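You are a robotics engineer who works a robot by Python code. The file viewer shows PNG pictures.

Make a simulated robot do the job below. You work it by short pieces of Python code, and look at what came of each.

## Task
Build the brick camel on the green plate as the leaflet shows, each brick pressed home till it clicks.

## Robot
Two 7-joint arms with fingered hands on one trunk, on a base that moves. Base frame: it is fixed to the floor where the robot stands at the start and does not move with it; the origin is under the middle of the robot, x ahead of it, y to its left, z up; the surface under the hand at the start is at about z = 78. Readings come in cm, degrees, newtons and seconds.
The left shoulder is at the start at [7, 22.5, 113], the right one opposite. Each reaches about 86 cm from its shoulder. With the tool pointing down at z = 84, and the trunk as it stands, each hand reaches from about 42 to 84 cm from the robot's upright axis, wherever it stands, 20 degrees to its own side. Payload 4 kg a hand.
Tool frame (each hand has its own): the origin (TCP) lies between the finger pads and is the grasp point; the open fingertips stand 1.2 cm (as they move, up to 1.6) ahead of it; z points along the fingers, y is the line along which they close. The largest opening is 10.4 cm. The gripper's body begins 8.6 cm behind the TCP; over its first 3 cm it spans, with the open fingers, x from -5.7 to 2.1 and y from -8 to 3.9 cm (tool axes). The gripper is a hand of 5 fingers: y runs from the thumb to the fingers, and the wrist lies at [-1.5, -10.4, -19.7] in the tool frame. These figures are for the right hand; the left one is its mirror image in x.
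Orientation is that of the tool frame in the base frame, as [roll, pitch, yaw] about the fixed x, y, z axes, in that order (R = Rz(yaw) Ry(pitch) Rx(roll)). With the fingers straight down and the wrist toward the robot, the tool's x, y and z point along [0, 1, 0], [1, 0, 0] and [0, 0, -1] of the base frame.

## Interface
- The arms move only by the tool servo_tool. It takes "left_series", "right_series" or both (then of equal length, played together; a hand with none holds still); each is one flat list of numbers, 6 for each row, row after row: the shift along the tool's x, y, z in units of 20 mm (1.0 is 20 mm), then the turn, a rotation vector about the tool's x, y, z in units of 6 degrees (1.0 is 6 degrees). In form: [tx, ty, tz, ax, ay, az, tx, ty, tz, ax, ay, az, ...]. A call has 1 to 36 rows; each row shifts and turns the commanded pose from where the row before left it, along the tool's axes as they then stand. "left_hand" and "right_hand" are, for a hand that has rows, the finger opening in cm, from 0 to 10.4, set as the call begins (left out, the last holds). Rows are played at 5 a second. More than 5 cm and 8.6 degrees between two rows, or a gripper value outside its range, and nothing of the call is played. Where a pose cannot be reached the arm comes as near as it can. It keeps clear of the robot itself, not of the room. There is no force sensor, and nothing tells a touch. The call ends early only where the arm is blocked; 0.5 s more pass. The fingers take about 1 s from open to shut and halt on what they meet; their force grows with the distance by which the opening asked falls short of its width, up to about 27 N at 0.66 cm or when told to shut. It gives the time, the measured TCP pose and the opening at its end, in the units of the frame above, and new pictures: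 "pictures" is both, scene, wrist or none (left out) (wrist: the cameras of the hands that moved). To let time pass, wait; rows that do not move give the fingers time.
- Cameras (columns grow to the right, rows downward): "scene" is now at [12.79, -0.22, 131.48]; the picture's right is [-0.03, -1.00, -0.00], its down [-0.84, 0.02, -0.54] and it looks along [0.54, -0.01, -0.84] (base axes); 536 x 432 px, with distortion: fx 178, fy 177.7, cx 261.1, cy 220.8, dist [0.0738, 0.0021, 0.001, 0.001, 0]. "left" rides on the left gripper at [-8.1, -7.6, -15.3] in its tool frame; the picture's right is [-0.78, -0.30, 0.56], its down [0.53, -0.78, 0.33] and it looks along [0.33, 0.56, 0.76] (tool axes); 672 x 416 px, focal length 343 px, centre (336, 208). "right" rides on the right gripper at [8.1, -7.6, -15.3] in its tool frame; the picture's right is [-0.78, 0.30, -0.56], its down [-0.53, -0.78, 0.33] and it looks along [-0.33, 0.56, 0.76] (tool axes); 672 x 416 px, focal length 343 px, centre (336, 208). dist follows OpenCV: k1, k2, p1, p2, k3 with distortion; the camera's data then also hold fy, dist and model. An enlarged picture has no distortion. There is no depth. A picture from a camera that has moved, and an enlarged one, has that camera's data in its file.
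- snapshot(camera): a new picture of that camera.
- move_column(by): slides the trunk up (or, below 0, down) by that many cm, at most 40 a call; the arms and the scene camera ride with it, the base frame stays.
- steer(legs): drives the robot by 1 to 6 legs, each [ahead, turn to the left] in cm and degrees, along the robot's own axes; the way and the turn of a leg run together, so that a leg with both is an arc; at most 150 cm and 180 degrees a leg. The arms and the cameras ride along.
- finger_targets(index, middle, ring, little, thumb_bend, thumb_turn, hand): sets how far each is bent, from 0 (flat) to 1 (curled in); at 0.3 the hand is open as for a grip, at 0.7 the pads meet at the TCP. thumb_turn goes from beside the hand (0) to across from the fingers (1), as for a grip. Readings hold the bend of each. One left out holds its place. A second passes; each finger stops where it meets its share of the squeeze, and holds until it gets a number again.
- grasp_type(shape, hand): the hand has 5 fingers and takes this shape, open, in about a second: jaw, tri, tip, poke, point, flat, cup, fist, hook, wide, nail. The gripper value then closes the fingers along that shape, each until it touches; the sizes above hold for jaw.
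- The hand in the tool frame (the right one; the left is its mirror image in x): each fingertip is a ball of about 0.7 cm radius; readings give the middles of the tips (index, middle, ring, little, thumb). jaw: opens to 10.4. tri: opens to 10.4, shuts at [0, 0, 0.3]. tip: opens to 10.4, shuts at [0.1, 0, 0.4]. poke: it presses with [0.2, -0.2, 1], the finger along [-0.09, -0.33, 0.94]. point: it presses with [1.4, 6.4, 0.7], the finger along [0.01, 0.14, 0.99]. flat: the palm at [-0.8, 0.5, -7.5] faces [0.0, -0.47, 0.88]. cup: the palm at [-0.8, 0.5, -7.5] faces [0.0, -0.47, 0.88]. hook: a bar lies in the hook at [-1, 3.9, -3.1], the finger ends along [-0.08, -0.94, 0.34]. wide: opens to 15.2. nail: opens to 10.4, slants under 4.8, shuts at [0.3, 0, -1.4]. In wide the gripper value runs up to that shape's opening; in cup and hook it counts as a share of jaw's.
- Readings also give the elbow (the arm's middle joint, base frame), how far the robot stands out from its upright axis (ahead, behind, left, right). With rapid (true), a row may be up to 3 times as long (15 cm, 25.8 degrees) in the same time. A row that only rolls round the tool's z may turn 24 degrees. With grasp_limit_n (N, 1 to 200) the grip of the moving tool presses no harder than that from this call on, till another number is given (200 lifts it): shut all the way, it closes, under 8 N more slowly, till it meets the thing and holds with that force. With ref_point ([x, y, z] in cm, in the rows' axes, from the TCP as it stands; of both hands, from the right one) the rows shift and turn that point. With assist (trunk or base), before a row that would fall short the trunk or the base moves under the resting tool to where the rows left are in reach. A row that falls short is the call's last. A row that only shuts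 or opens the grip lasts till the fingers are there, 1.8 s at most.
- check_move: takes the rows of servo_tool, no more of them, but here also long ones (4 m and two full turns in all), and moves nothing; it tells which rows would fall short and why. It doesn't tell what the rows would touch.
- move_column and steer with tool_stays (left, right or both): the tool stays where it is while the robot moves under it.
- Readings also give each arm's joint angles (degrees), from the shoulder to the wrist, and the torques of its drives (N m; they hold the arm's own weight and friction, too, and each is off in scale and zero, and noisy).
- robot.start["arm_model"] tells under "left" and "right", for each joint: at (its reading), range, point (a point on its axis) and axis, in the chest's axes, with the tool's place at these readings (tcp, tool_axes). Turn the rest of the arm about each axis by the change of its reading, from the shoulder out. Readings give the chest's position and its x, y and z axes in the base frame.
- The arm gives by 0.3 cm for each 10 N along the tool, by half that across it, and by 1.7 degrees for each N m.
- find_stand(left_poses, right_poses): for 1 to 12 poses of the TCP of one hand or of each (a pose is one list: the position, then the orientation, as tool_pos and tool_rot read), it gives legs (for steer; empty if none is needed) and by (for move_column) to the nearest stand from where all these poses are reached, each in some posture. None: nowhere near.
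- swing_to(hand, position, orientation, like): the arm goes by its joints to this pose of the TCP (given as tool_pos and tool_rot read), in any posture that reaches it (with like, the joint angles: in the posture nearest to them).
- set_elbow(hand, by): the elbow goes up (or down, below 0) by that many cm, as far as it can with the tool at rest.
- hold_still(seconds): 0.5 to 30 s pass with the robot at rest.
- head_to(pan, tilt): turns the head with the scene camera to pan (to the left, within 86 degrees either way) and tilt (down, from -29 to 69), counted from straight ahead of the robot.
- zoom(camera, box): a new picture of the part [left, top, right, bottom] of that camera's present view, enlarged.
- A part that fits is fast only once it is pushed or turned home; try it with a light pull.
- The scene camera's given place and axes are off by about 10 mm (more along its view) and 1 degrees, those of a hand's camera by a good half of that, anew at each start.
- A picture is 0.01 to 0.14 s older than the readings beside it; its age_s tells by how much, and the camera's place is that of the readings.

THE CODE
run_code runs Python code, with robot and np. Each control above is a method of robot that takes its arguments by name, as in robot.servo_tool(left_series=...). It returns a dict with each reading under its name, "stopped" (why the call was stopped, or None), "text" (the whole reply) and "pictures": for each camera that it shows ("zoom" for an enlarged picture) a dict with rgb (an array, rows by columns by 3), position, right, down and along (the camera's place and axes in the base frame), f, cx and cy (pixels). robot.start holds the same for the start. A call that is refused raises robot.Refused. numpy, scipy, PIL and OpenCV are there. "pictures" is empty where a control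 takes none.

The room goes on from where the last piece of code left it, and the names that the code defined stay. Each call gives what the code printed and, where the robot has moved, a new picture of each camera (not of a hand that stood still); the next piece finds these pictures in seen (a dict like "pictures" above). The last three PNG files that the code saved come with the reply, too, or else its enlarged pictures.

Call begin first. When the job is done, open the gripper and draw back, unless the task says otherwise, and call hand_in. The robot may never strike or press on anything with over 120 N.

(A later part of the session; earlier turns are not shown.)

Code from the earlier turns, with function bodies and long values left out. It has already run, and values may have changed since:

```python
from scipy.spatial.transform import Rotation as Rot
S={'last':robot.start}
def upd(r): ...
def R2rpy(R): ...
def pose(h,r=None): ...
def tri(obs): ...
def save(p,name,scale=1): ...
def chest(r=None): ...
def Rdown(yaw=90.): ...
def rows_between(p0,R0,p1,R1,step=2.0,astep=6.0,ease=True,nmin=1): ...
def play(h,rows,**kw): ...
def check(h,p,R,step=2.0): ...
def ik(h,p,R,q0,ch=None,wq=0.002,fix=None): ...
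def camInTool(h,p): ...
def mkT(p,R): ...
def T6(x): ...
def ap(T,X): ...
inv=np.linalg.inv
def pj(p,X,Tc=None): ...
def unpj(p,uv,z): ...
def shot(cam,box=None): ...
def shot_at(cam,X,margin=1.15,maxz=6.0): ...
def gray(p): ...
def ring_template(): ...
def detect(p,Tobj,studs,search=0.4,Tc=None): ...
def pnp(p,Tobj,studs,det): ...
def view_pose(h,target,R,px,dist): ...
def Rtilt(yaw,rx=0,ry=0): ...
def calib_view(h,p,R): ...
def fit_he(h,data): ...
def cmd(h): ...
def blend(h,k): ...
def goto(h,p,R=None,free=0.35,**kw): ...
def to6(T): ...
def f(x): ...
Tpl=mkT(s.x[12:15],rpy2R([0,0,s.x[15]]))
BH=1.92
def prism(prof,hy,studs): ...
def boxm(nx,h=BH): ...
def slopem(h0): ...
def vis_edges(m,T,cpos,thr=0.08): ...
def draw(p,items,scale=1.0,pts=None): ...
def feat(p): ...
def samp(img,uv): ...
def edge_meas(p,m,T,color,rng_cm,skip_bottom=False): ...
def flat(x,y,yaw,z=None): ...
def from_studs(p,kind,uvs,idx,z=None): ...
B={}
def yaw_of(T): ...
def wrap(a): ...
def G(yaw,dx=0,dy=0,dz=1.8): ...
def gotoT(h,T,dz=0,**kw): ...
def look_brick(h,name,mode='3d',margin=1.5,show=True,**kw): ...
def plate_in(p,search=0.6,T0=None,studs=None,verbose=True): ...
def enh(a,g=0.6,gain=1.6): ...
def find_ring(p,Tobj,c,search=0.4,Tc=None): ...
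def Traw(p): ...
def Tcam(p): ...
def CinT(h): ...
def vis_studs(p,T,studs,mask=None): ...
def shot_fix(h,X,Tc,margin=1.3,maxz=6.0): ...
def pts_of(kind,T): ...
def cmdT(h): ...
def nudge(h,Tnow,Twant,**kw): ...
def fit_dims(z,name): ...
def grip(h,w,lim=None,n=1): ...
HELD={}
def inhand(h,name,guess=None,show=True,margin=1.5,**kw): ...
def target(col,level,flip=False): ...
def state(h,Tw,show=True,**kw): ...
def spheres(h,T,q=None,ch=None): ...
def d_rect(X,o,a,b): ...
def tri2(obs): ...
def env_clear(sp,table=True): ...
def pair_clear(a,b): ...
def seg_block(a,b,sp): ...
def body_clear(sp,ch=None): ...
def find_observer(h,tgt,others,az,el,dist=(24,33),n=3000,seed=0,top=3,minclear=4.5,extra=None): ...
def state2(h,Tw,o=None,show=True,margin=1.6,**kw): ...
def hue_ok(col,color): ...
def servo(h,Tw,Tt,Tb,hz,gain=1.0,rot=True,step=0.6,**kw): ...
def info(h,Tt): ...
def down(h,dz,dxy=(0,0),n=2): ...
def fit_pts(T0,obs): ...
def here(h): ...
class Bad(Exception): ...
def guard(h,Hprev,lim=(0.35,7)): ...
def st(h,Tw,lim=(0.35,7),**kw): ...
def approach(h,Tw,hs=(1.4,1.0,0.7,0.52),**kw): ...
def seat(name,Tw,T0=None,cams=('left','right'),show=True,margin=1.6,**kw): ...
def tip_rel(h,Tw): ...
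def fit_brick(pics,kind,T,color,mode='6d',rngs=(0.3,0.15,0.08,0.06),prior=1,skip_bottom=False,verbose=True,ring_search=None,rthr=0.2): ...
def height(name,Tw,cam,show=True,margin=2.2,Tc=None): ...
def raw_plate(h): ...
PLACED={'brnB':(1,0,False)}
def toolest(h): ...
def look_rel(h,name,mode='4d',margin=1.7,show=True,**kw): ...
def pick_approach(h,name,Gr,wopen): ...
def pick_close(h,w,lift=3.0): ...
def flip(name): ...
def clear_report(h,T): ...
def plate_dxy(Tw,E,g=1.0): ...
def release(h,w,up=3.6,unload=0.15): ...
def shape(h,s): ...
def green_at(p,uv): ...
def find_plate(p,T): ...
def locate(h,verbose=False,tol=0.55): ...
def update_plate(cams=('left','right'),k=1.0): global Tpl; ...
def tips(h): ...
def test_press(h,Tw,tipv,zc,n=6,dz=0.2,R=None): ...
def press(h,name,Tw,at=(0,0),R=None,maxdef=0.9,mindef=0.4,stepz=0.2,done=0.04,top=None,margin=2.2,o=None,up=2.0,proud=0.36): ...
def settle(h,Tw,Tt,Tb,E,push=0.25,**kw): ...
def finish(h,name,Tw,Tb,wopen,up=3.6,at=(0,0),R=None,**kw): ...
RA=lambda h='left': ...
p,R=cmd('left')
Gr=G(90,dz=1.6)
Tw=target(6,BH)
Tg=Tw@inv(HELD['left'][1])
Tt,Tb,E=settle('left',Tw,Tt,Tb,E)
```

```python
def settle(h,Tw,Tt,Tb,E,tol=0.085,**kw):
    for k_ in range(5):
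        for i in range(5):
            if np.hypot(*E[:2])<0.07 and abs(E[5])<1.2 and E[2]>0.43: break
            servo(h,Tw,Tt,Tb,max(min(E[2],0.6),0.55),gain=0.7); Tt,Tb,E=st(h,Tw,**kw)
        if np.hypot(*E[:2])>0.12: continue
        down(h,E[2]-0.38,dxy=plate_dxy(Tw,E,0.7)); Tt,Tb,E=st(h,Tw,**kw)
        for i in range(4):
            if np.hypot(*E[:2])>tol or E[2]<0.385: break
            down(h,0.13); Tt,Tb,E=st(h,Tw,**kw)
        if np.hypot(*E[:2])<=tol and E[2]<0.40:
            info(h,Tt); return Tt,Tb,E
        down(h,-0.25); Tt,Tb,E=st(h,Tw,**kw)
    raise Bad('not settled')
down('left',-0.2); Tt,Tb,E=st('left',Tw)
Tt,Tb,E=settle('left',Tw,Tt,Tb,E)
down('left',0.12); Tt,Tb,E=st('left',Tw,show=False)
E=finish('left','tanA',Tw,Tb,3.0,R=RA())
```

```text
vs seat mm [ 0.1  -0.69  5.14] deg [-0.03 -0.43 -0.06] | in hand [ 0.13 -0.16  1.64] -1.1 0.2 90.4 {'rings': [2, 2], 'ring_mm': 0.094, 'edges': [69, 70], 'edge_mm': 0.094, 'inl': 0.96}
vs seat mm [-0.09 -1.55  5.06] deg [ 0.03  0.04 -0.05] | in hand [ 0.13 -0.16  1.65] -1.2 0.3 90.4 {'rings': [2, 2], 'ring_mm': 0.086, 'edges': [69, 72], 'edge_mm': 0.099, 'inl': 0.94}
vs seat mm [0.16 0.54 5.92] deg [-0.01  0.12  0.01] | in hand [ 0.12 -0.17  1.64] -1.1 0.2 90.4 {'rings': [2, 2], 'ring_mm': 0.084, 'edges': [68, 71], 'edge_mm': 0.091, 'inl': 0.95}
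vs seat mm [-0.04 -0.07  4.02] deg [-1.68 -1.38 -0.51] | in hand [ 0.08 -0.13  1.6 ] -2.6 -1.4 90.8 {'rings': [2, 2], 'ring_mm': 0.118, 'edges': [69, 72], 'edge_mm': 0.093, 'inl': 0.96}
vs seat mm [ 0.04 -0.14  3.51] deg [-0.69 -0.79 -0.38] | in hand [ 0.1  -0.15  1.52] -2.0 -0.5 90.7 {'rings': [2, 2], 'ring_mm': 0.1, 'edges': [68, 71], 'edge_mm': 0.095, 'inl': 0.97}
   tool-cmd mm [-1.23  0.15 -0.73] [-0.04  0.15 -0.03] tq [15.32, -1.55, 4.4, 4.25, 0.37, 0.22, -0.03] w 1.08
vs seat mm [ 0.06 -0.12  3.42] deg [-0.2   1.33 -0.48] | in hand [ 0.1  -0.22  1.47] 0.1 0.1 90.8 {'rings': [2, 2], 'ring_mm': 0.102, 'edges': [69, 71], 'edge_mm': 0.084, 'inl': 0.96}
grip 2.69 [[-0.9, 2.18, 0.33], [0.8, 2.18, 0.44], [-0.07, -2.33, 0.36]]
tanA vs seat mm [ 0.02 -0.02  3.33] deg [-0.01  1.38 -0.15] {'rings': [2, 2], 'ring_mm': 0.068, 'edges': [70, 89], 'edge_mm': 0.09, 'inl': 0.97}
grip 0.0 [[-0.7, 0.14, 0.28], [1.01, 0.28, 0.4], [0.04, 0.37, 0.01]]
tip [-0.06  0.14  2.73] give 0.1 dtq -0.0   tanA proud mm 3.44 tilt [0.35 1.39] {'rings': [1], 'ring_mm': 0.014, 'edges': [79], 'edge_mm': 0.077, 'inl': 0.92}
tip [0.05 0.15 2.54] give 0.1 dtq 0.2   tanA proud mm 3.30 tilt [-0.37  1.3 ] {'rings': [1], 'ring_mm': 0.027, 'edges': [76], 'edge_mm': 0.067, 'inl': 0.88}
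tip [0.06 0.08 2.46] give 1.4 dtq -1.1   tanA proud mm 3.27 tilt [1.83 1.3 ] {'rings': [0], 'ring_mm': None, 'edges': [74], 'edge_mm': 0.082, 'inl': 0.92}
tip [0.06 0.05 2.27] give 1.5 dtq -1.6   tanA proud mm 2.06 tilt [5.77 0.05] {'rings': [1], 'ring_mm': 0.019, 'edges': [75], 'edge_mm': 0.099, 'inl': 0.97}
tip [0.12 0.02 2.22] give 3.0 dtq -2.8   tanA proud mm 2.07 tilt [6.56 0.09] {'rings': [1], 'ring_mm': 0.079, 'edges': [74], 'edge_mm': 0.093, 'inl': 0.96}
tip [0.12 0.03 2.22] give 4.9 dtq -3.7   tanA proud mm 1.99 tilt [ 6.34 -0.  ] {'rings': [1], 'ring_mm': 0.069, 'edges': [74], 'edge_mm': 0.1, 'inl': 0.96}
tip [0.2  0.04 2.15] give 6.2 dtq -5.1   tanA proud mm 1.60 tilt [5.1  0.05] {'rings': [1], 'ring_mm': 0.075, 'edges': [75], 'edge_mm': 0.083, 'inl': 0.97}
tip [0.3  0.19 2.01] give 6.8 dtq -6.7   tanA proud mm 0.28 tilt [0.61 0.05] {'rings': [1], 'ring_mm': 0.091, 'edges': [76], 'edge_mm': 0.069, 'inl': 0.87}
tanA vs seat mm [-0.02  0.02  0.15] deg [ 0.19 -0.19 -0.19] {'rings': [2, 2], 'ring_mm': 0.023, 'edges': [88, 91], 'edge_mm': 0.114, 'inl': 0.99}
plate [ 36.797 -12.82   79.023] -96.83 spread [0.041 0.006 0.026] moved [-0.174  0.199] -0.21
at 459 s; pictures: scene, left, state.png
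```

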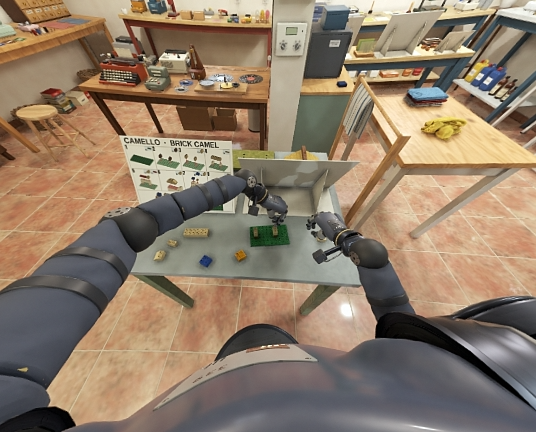

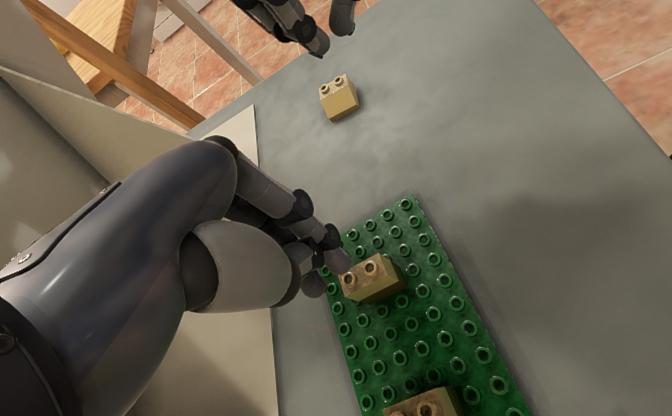

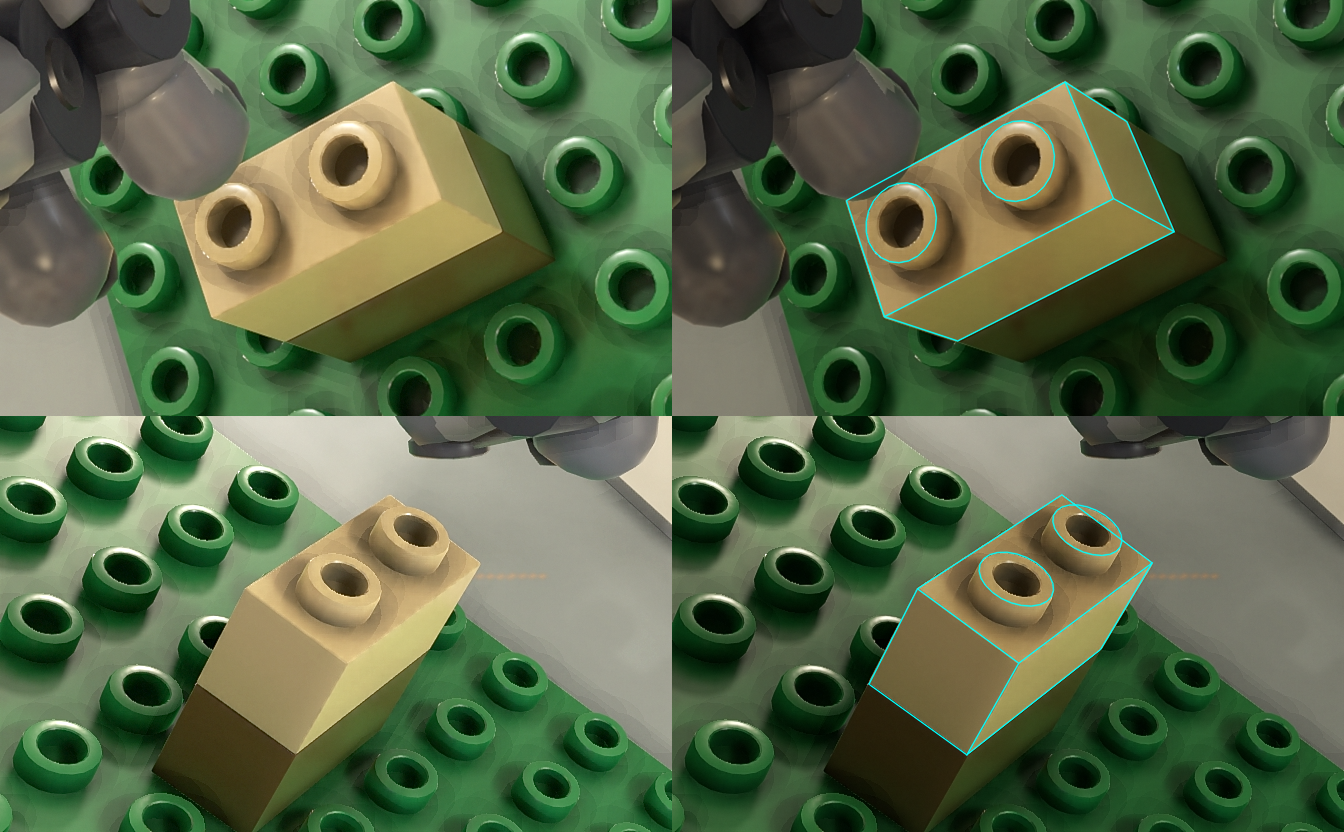

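```python
PLACED['tanA']=(6,BH,False)
p,R=cmd('left'); goto('left',p+[0,2,3],R,quiet=True,w=4.8)
Gb=G(180,dz=1.6)
def handset(h,Ts):
    out=[]
    for T in Ts:
        q,e=ik(h,T[:3,3],T[:3,:3],[60,30,-80,110,30,-80,60] if abs(wrap(yaw_of(T)-90))<50 else [62,5,-80,65,88,-55,-45]); out.append(spheres(h,T,q))
    return np.vstack(out)
up=lambda T,d:mkT(T[:3,3]+[0,0,d],T[:3,:3])
Ts=[target(3.5,2*BH)@Gb,up(target(3.5,2*BH)@Gb,5),target(1,2*BH)@G(90,dz=3.5),target(6,2*BH)@G(90,dz=3.5),target(6,2*BH)@G(90,dz=6.5)]
oth=handset('left',Ts); print(env_clear(oth), pair_clear(oth,spheres('right',mkT(*pose('right')),S['last']['right_joint angles'])))
OB=find_observer('right',ap(target(3.5,2*BH),[0,0,0])[0],oth,az=(215,265),el=(18,35),dist=(27,36),n=8000,minclear=4.0)
```

```text
{'s2face': 10.075567352985612, 's2back': 6.7119386885364305, 's1face': 14.913705782148634, 'table': 4.654999999999987} 1.7060996680217286
[ 30.7 -29.8  87.5] [157.  -2. 111.] cam [ 15.2 -27.1  98.6] clear 6.6 6.6 [-22.  32.  13. 122.  56. -43. -20.]
[ 34.  -29.1  87.4] [148. -19. 109.] cam [ 18.2 -28.9  98.5] clear 6.4 7.2 [-14.  17.  20. 111.  71. -50. -32.]
[ 31.  -30.   87.8] [160. -11. 111.] cam [ 16.8 -28.7 100.8] clear 6.9 7.7 [-17.  28.  18. 118.  62. -55. -21.]
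at 460 s; pictures: scene, left
```

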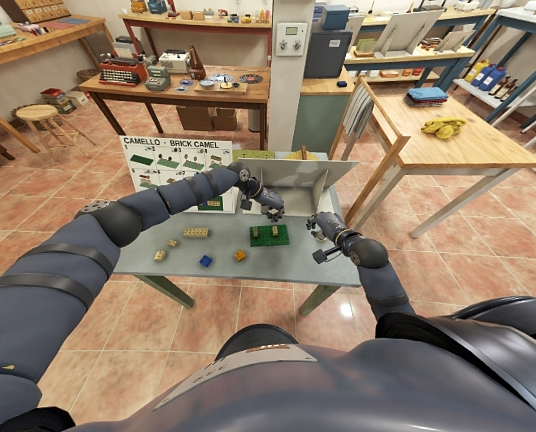

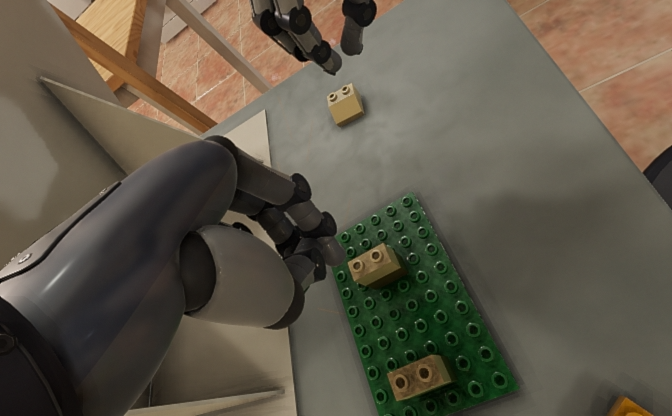

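```python
print(S['last']['left_gripper_width'],tips('left'))
r=upd(robot.hold_still(seconds=1.5)); print(r['left_gripper_width'],tips('left'),r['left_bend'])
To=OB[0][0]; gotoT('right',To,1.0)
print(S['last']['left_gripper_width'],tips('left'))
save(shot('left'),'l.png')
```

```text
1.63 [[-0.76  0.29 -0.15]
 [ 0.96  0.09 -0.83]
 [-0.03  1.05 -0.8 ]]
1.72 [[-0.59  0.28 -0.23]
 [ 0.96  0.09 -0.83]
 [-0.13  1.   -0.87]] [0.73, 0.75, 0.95, 0.96, 0.8, 1.0]
right at [ 30.71 -29.78  88.31] [157.1  -2.5 111.3] err [ 0.046  0.024 -0.171] 0.47 deg w 0.67 q [-23.3, 38.9, 11.0, 122.9, 54.1, -40.1, -12.8]
1.72 [[-0.59  0.28 -0.23]
 [ 0.96  0.09 -0.83]
 [-0.13  1.   -0.87]]
at 466 s; pictures: scene, right, l.png
```

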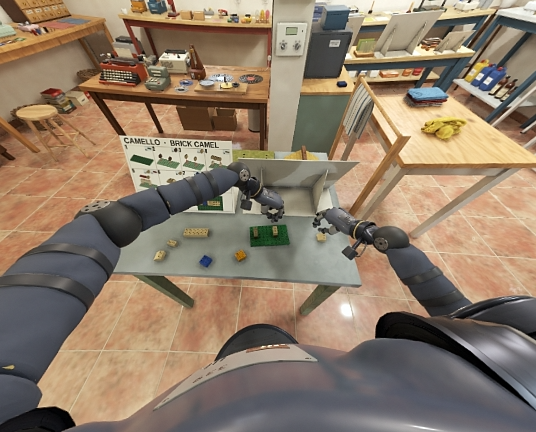

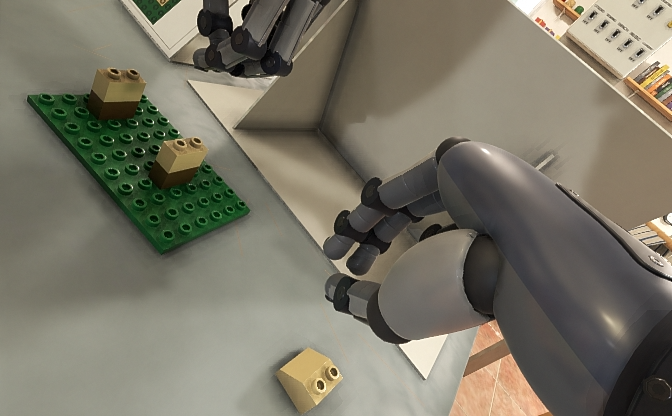

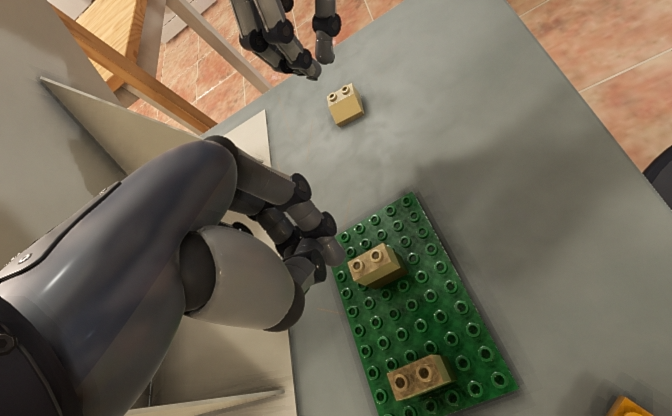

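```python
p,R=cmd('left'); goto('left',p+[-1,6,3],R,quiet=True)
def ft(h,**kw):
    r=upd(robot.finger_targets(hand=h,**kw)); print(r[h+'_bend'],tips(h).tolist()); return r
ft('left',middle=0.92,index=0.75,thumb_bend=0.8)
ft('left',thumb_bend=0.35)
ft('left',thumb_bend=0.35)
save(shot('left'),'l.png')
```

```text
[0.74, 0.77, 0.95, 0.96, 0.76, 1.0] [[-0.58, -0.07, -0.22], [1.01, -0.2, -1.12], [0.13, 1.11, -0.58]]
[0.76, 0.78, 0.95, 0.96, 0.8, 1.0] [[-0.5, -0.77, -0.36], [1.01, -0.73, -1.2], [0.1, 0.34, -0.59]]
[0.76, 0.79, 0.95, 0.96, 0.65, 1.0] [[-0.57, -0.7, -0.48], [1.01, -0.83, -1.26], [0.19, 0.24, -0.57]]
at 472 s; pictures: scene, left, l.png
```

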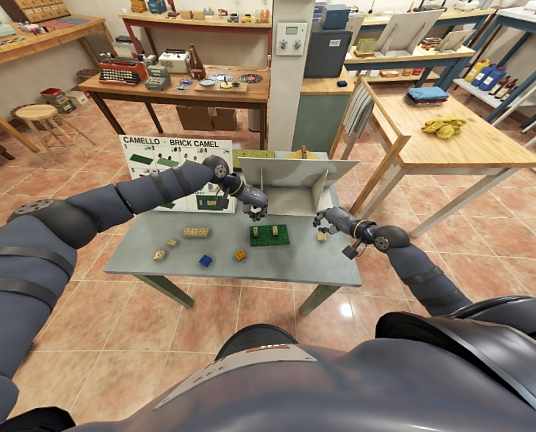

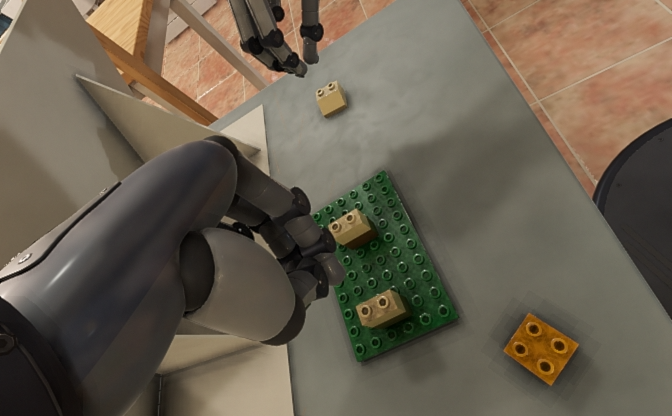

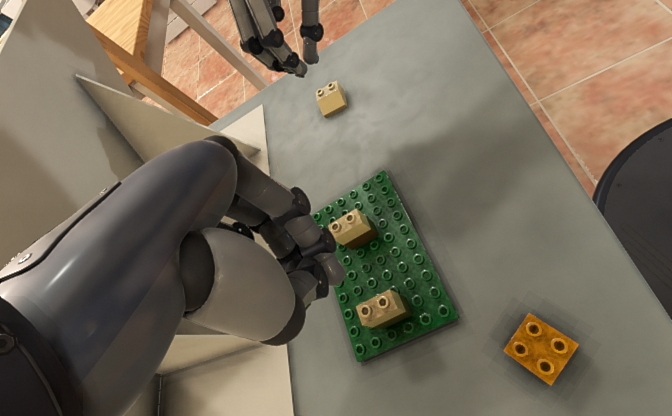

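```python
c=pose('left')[0]; box=c+np.array([[4,0,0],[-4,0,0],[0,4,0],[0,-4,0],[0,0,5],[0,0,-2]])
z3=shot_at('scene',box,1.0); z1=shot_at('left',c+np.array([[2,0,0],[-2,0,0],[0,2,0],[0,-2,0],[0,0,3],[0,0,-1]]),1.0)
p,R=cmd('right'); goto('right',p+[-1,0,8],R,quiet=True)
z2=shot_at('right',box,1.0)
save(np.hstack([enh(z1['rgb'],.7,1.4),enh(z2['rgb'],.8,1.2)]),'now.png'); save(enh(z3['rgb'],.8,1.2),'s.png',2)
```

```text
at 474 s; pictures: scene, right, now.png, s.png
```

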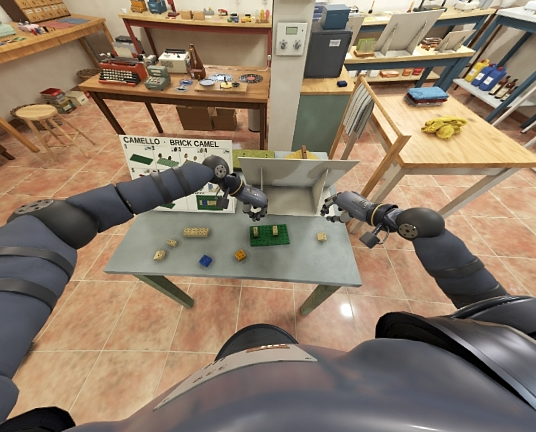

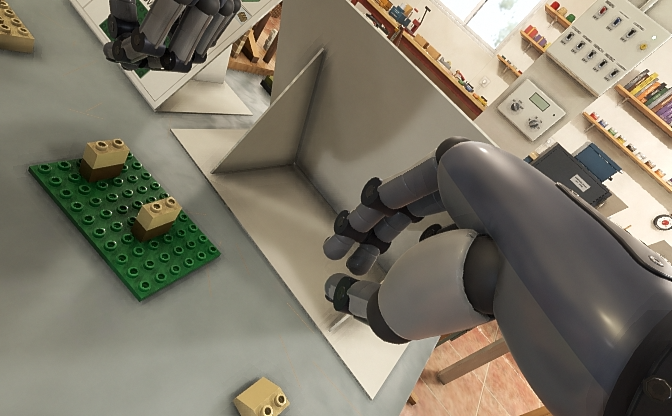

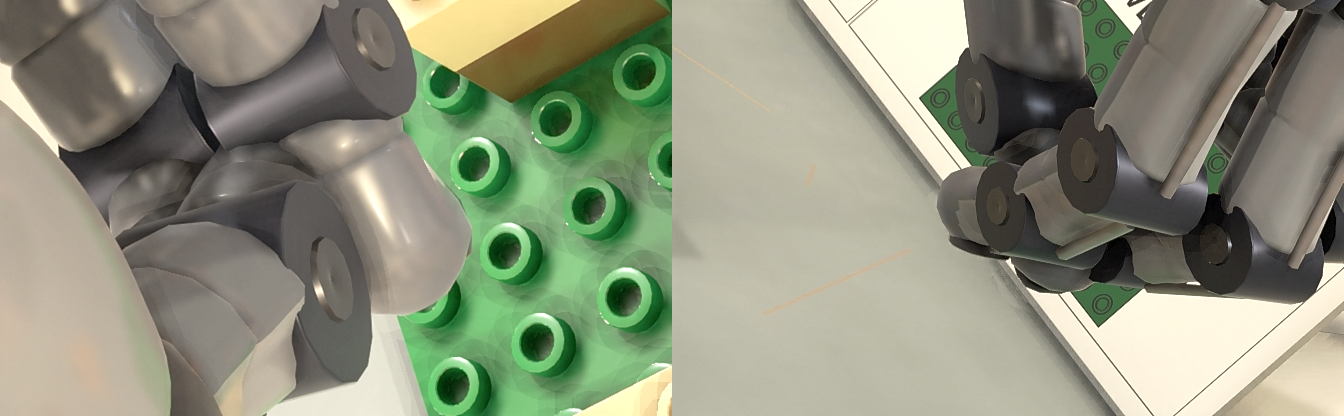

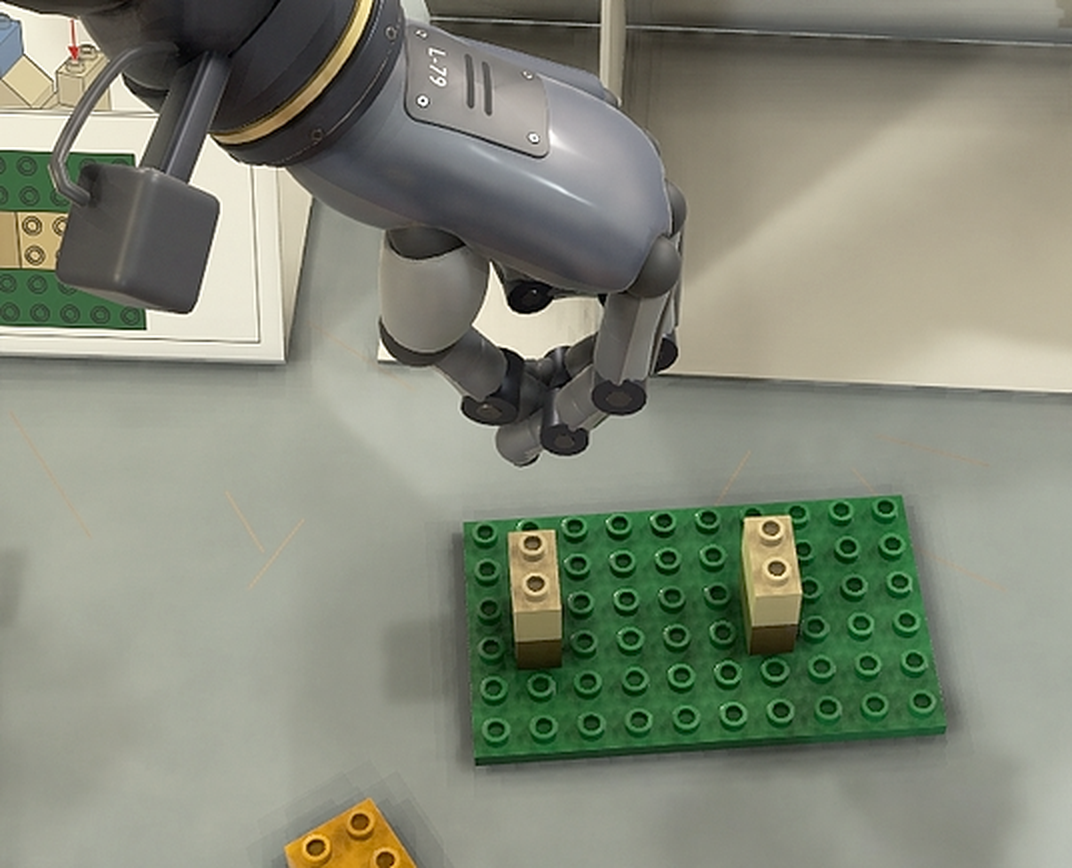

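```python
ft('left',index=0.3,middle=0.8,thumb_bend=0.75)
ft('left',index=0.3)
ft('left',thumb_bend=0.3)
ft('left',thumb_bend=0.3)
```

```text
[0.74, 0.76, 0.95, 0.96, 0.78, 1.0] [[-0.44, -0.14, -0.14], [1.08, -0.31, -1.02], [0.24, 0.86, -0.37]]
[0.74, 0.77, 0.95, 0.96, 0.78, 1.0] [[-0.44, -0.14, -0.14], [1.08, -0.31, -1.02], [0.24, 0.86, -0.37]]
[0.74, 0.77, 0.95, 0.96, 0.77, 1.0] [[-0.5, -0.28, -0.27], [0.97, -0.53, -1.15], [0.27, 0.56, -0.42]]
[0.74, 0.77, 0.95, 0.96, 0.78, 1.0] [[-0.49, -0.36, -0.18], [0.97, -0.53, -1.15], [0.27, 0.56, -0.42]]
at 477 s; pictures: scene
```

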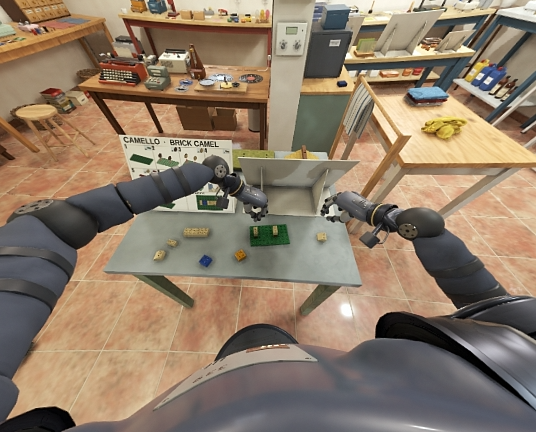

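```python
for s_ in ['poke','point']:
    r=upd(robot.grasp_type(shape=s_,hand='left')); r=upd(robot.hold_still(seconds=1.0)); print(s_,r['left_bend'],tips('left').tolist())
```

```text
poke [0.74, 0.93, 0.95, 0.96, 1.0, 0.87] [[-0.39, -0.94, -0.11], [0.84, -0.42, -4.77], [-1.51, 0.33, -3.69]]
point [0.28, 1.0, 1.0, 1.0, 0.99, 0.87] [[-1.42, 6.29, 0.01], [1.01, -0.69, -5.69], [-1.81, 3.08, -2.67]]
at 483 s; pictures: scene
```

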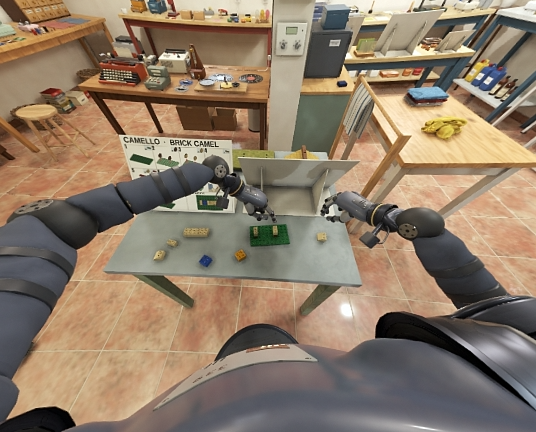

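```python
shape('left','tri'); print(S['last']['left_bend'],tips('left').tolist())
grip('left',2.0,n=3); grip('left',0,8,n=8); upd(robot.hold_still(seconds=2)); print(tips('left').tolist())
grip('left',2.0,200,n=4); grip('left',0.1,n=6); upd(robot.hold_still(seconds=2)); print(tips('left').tolist())
grip('left',4.8,n=4)
```

```text
[0.3, 0.3, 0.95, 0.96, 0.3, 0.97] [[-0.87, 5.89, 0.32], [0.91, 5.97, 0.45], [0.03, -5.86, 0.27]]
grip 2.01 [[-1.01, 1.66, 0.35], [0.87, 1.65, 0.3], [-0.02, -1.71, 0.28]]
grip 0.0 [[-0.84, 0.27, 0.35], [0.92, 0.36, 0.26], [0.02, -0.39, 0.2]]
[[-0.84, 0.27, 0.35], [0.92, 0.36, 0.26], [0.02, -0.39, 0.2]]
grip 2.02 [[-0.91, 1.72, 0.38], [0.93, 1.68, 0.36], [-0.02, -1.85, 0.28]]
grip 0.0 [[-0.89, 0.18, 0.43], [1.03, 0.07, 0.2], [-0.02, 0.08, 0.05]]
[[-0.89, 0.18, 0.43], [1.03, 0.07, 0.2], [-0.02, 0.08, 0.05]]
grip 4.75 [[-0.93, 3.12, 0.41], [0.73, 3.03, 0.42], [-0.01, -3.16, 0.31]]
at 499 s; pictures: scene, left
```

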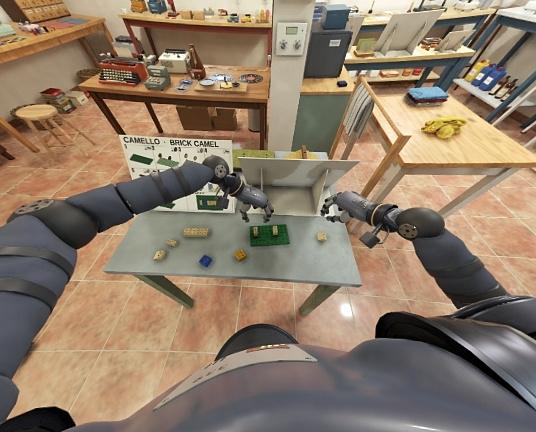

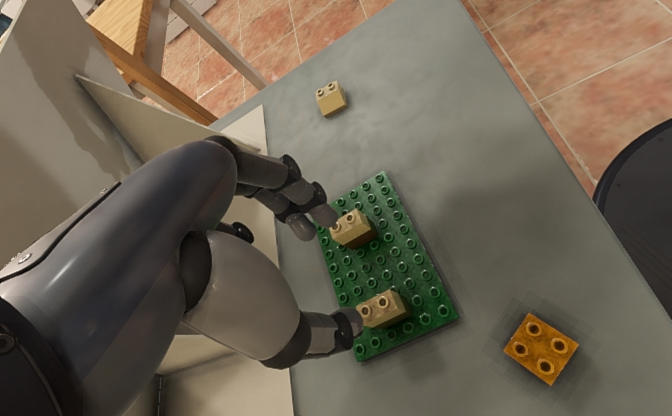

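```python
TIPV=np.array([0,0.22,1.12])
def finish(h,name,Tw,Tb,wopen,up=3.6,ats=((0,0),),R=None,**kw):
    release(h,wopen,up=up,unload=0.1)
    T,E=seat(name,Tw,Tb)
    if np.hypot(*E[:2])>0.12 or np.abs(E[3:]).max()>5: raise Bad('shifted on release')
    grip(h,0,8,n=8)
    for at in ats: press(h,name,Tw,at=at,R=R,**kw)
    T,E=seat(name,Tw,Tw); update_plate(k=0.5)
    return E
gotoT('right',To,1.0,quiet=True)
Tg=B['body'][2]@Gb; print(R2rpy(Tg[:3,:3])); clear_report('left',Tg)
gotoT('left',Tg,9)
pick_approach('left','body',Gb,4.8)
```

```text
[-180.       0.      78.537]
ik 0.00 [ 39.  38. -61.  93.  28. -56.  44.] {'s2face': 23.8, 's2back': 18.4, 's1face': 7.5, 'table': 0.2} other 34.4
left at [43.54 17.01 88.66] [-179.9    0.    78.6] err [0.02  0.236 0.1  ] 0.12 deg w 4.75 q [69.0, 46.8, -88.6, 102.9, 41.5, -56.4, 58.2]
body [43.494 16.601 77.985] -101.5 {'rings': [12], 'ring_mm': 0.102, 'edges': [157], 'edge_mm': 0.132, 'inl': 0.8}
body [43.405 16.603 78.01 ] -101.3 {'rings': [10], 'ring_mm': 0.019, 'edges': [158], 'edge_mm': 0.145, 'inl': 0.87}
   off mm [ 0.2  0.6 13.2]
body [43.439 16.659 78.029] -101.4 {'rings': [9], 'ring_mm': 0.04, 'edges': [155], 'edge_mm': 0.114, 'inl': 0.94}
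   off (tool) mm [ 0.2 -0.2  0.6] [-0.   0.  -0.3]
at 509 s; pictures: scene, right, left, look.png
```

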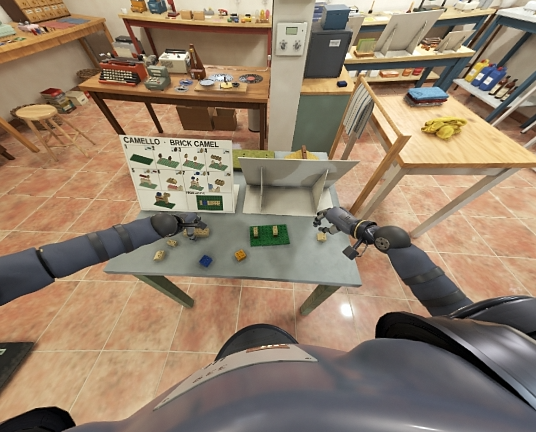

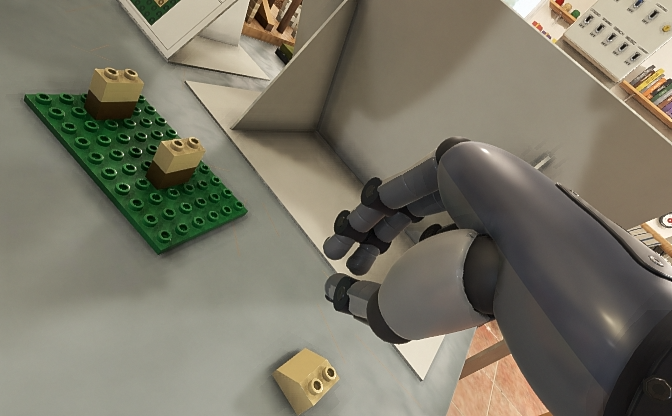

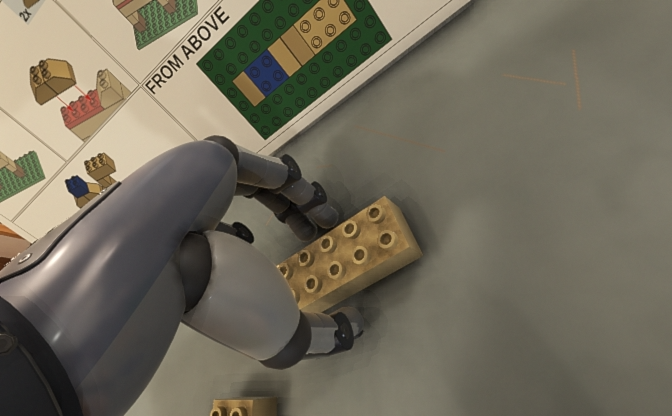

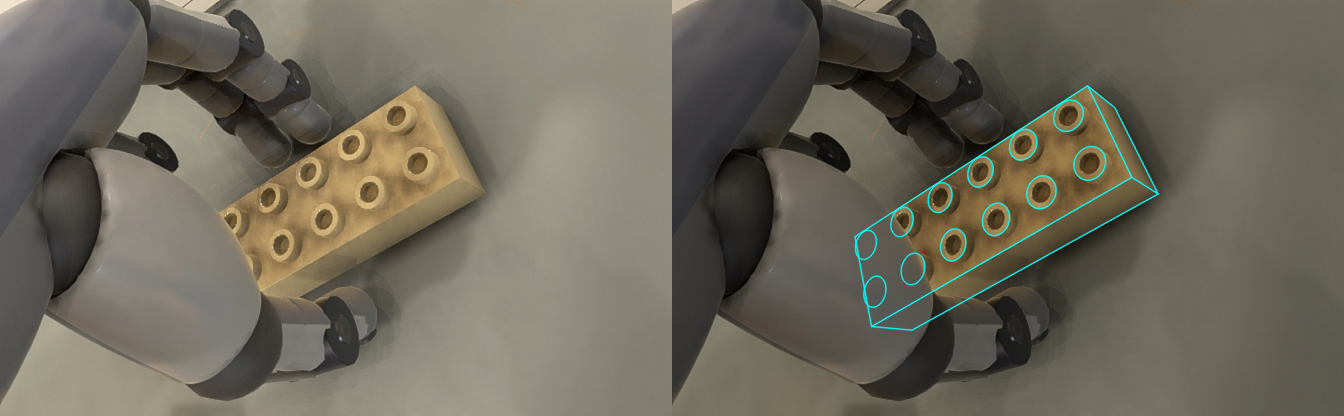

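```python
pick_close('left',2.75,lift=8)
Tw=target(3.5,2*BH); inhand('left','body',show=False); Tg=Tw@inv(HELD['left'][1]); clear_report('left',up(Tg,4))
gotoT('left',Tg,4.5,step=2.5); inhand('left','body',show=False); Tg=Tw@inv(HELD['left'][1]); gotoT('left',Tg,2.0,step=1.5,extra=1); upd(robot.hold_still(seconds=0.5))
Tt,Tb,E=approach('left',Tw,hs=(1.4,1.0,0.75,0.6),margin=1.15)
```

```text
grip 3.03 [[-0.91, 2.18, 0.37], [0.9, 2.14, 0.44], [-0.01, -2.13, 0.29]]
in hand [-0.018  0.104  1.515] tilt about x,y: -0.87 0.14 yaw -179.73 {'rings': [8], 'ring_mm': 0.035, 'edges': [133], 'edge_mm': 0.066, 'inl': 0.92}
in hand [-0.019  0.1    1.537] tilt about x,y: 0.67 0.75 yaw 179.49 {'rings': [8], 'ring_mm': 0.034, 'edges': [133], 'edge_mm': 0.074, 'inl': 0.9}
in hand [-0.019  0.07   1.636] tilt about x,y: -0.17 0.50 yaw 179.14 {'rings': [9], 'ring_mm': 0.035, 'edges': [133], 'edge_mm': 0.075, 'inl': 0.88}
ik 0.00 [ 67.   4. -91.  90.  30. -81.  83.] {'s2face': 13.3, 's2back': 8.5, 's1face': 16.6, 'table': 8.7} other 8.4
left at [ 37.02 -11.12  88.51] [-179.7    0.5   82.1] err [ 0.008  0.169 -0.041] 0.34 deg w 2.72 q [66.1, 3.9, -89.9, 90.6, 29.9, -82.1, 82.2]
in hand [-0.021  0.056  1.602] tilt about x,y: 1.12 0.52 yaw 178.88 {'rings': [9], 'ring_mm': 0.025, 'edges': [138], 'edge_mm': 0.043, 'inl': 0.95}
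left at [ 36.92 -11.19  85.96] [178.8   0.6  82.1] err [-0.07   0.093 -0.055] 0.12 deg w 2.77 q [64.0, 3.7, -92.6, 89.0, 26.1, -79.3, 84.4]
vs seat mm [ 0.82 -0.35 19.11] deg [ 1.18 -0.02 -0.71] | in hand [-0.03  0.08  1.58] -0.1 0.5 179.7 {'rings': [9, 9], 'ring_mm': 0.044, 'edges': [135, 173], 'edge_mm': 0.094, 'inl': 0.87}
vs seat mm [ 0.21  0.6  13.38] deg [-0.93 -0.19 -0.24] | in hand [-0.04  0.07  1.58] 1.0 0.2 179.7 {'rings': [8, 9], 'ring_mm': 0.042, 'edges': [138, 169], 'edge_mm': 0.08, 'inl': 0.9}
vs seat mm [ 0.83 -0.28  9.3 ] deg [ 0.24 -0.23  0.36] | in hand [-0.06  0.04  1.63] 0.7 -0.2 179.5 {'rings': [8, 9], 'ring_mm': 0.061, 'edges': [135, 173], 'edge_mm': 0.07, 'inl': 0.89}
vs seat mm [-0.21  0.03  8.4 ] deg [-0.09  0.04  0.37] | in hand [-0.04  0.06  1.6 ] 1.0 0.0 179.5 {'rings': [9, 9], 'ring_mm': 0.061, 'edges': [136, 172], 'edge_mm': 0.063, 'inl': 0.86}
vs seat mm [-1.6   0.41  7.21] deg [0.25 1.82 0.72] | in hand [0.01 0.07 1.6 ] 0.7 1.8 179.1 {'rings': [8, 9], 'ring_mm': 0.04, 'edges': [136, 168], 'edge_mm': 0.061, 'inl': 0.89}
at 527 s; pictures: scene, left, inhand.png, state.png
```

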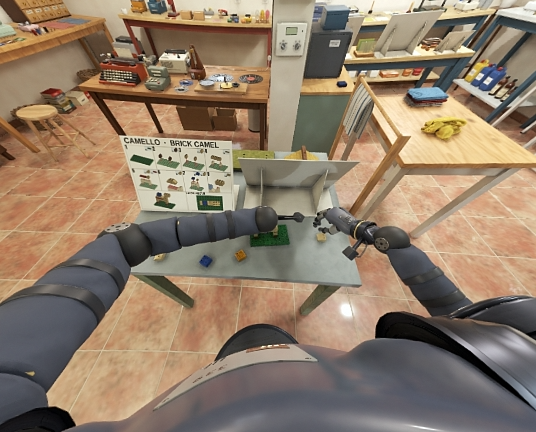

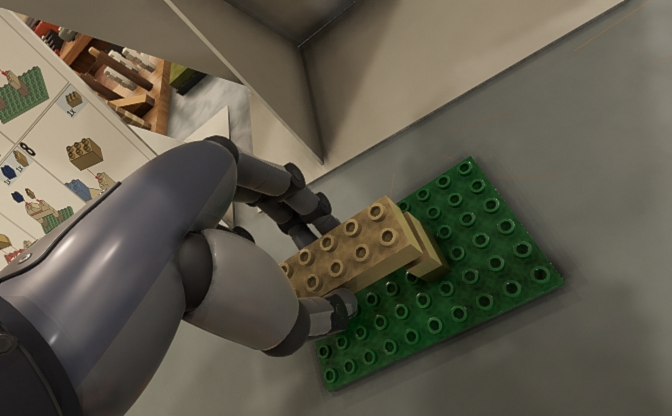

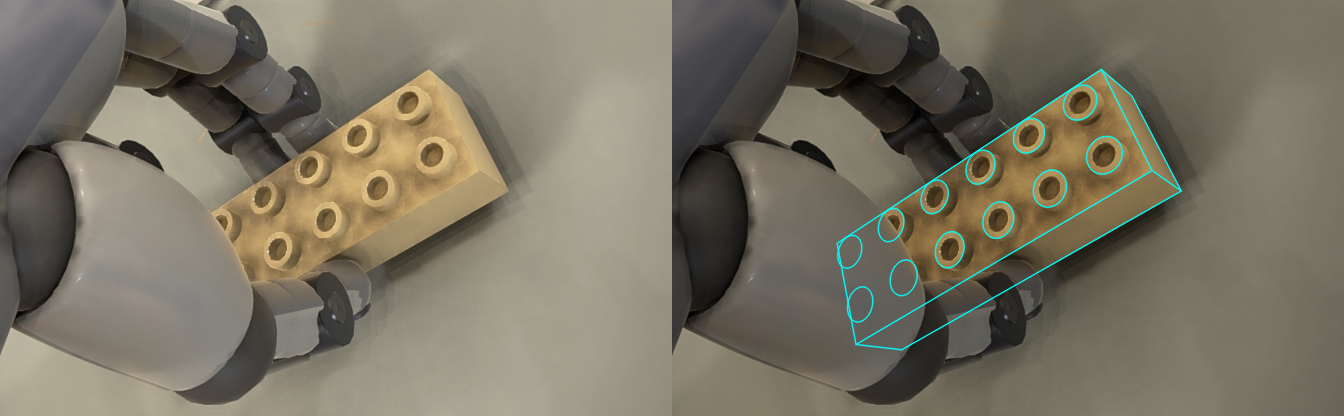

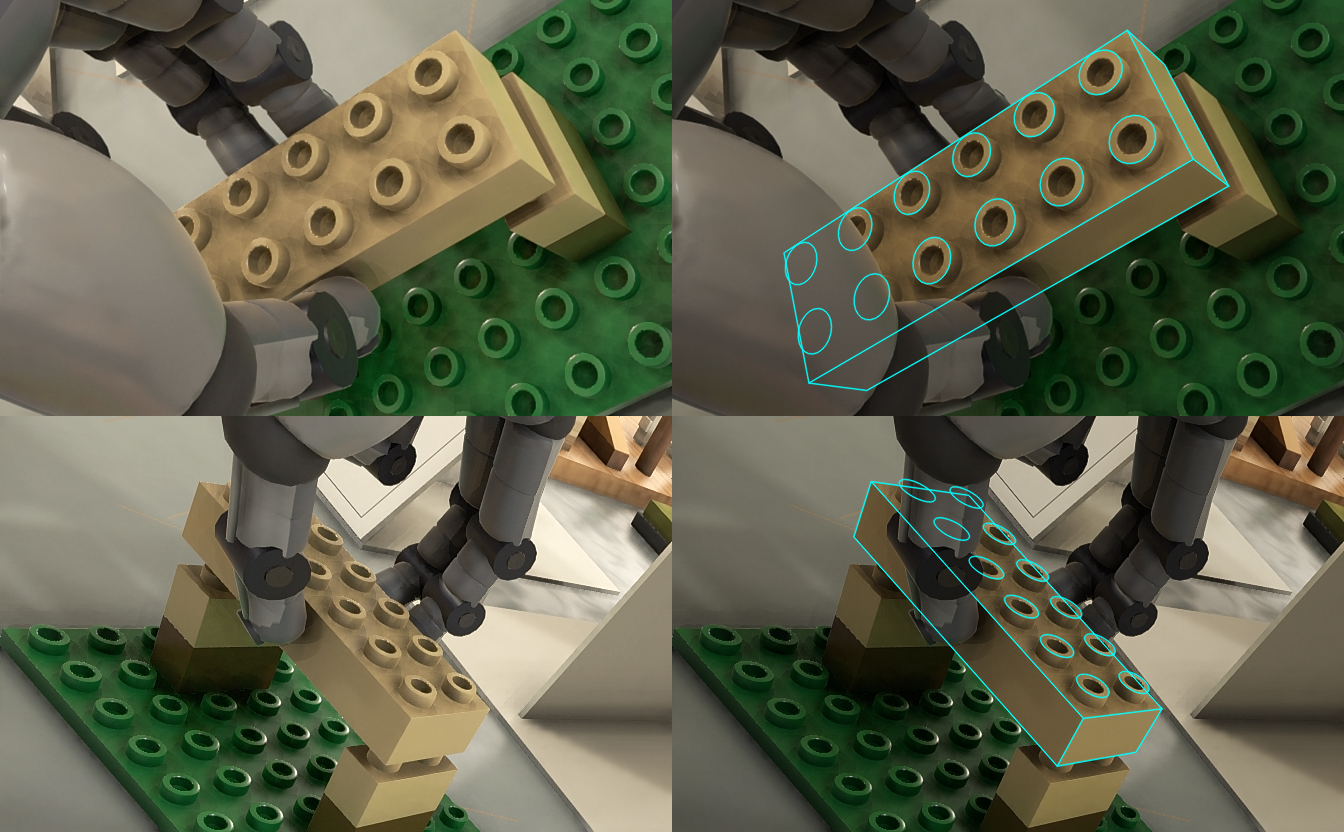

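```python
Tt,Tb,E=settle('left',Tw,Tt,Tb,E,margin=1.15)
down('left',0.12); Tt,Tb,E=st('left',Tw,margin=1.15)
```

```text
vs seat mm [0.27 0.52 5.74] deg [-0.06 -1.35 -0.2 ] | in hand [-0.05  0.07  1.59] 0.8 -0.0 179.5 {'rings': [8, 9], 'ring_mm': 0.072, 'edges': [136, 164], 'edge_mm': 0.072, 'inl': 0.89}
vs seat mm [ 0.05 -0.02  3.79] deg [ 0.29 -0.1   0.04] | in hand [-0.02  0.05  1.6 ] 0.5 1.2 179.3 {'rings': [8, 9], 'ring_mm': 0.05, 'edges': [137, 168], 'edge_mm': 0.089, 'inl': 0.91}
   tool-cmd mm [ 0.85 -1.29 -0.54] [-0.05  0.28  0.01] tq [14.0, -2.08, 5.63, 4.65, -0.81, -0.02, -0.02] w 2.93
vs seat mm [ 0.04 -0.07  3.75] deg [ 0.01 -0.01  0.02] | in hand [0.01 0.04 1.56] 0.8 1.4 178.8 {'rings': [8, 9], 'ring_mm': 0.044, 'edges': [135, 170], 'edge_mm': 0.069, 'inl': 0.88}
at 532 s; pictures: scene, left, state.png
```

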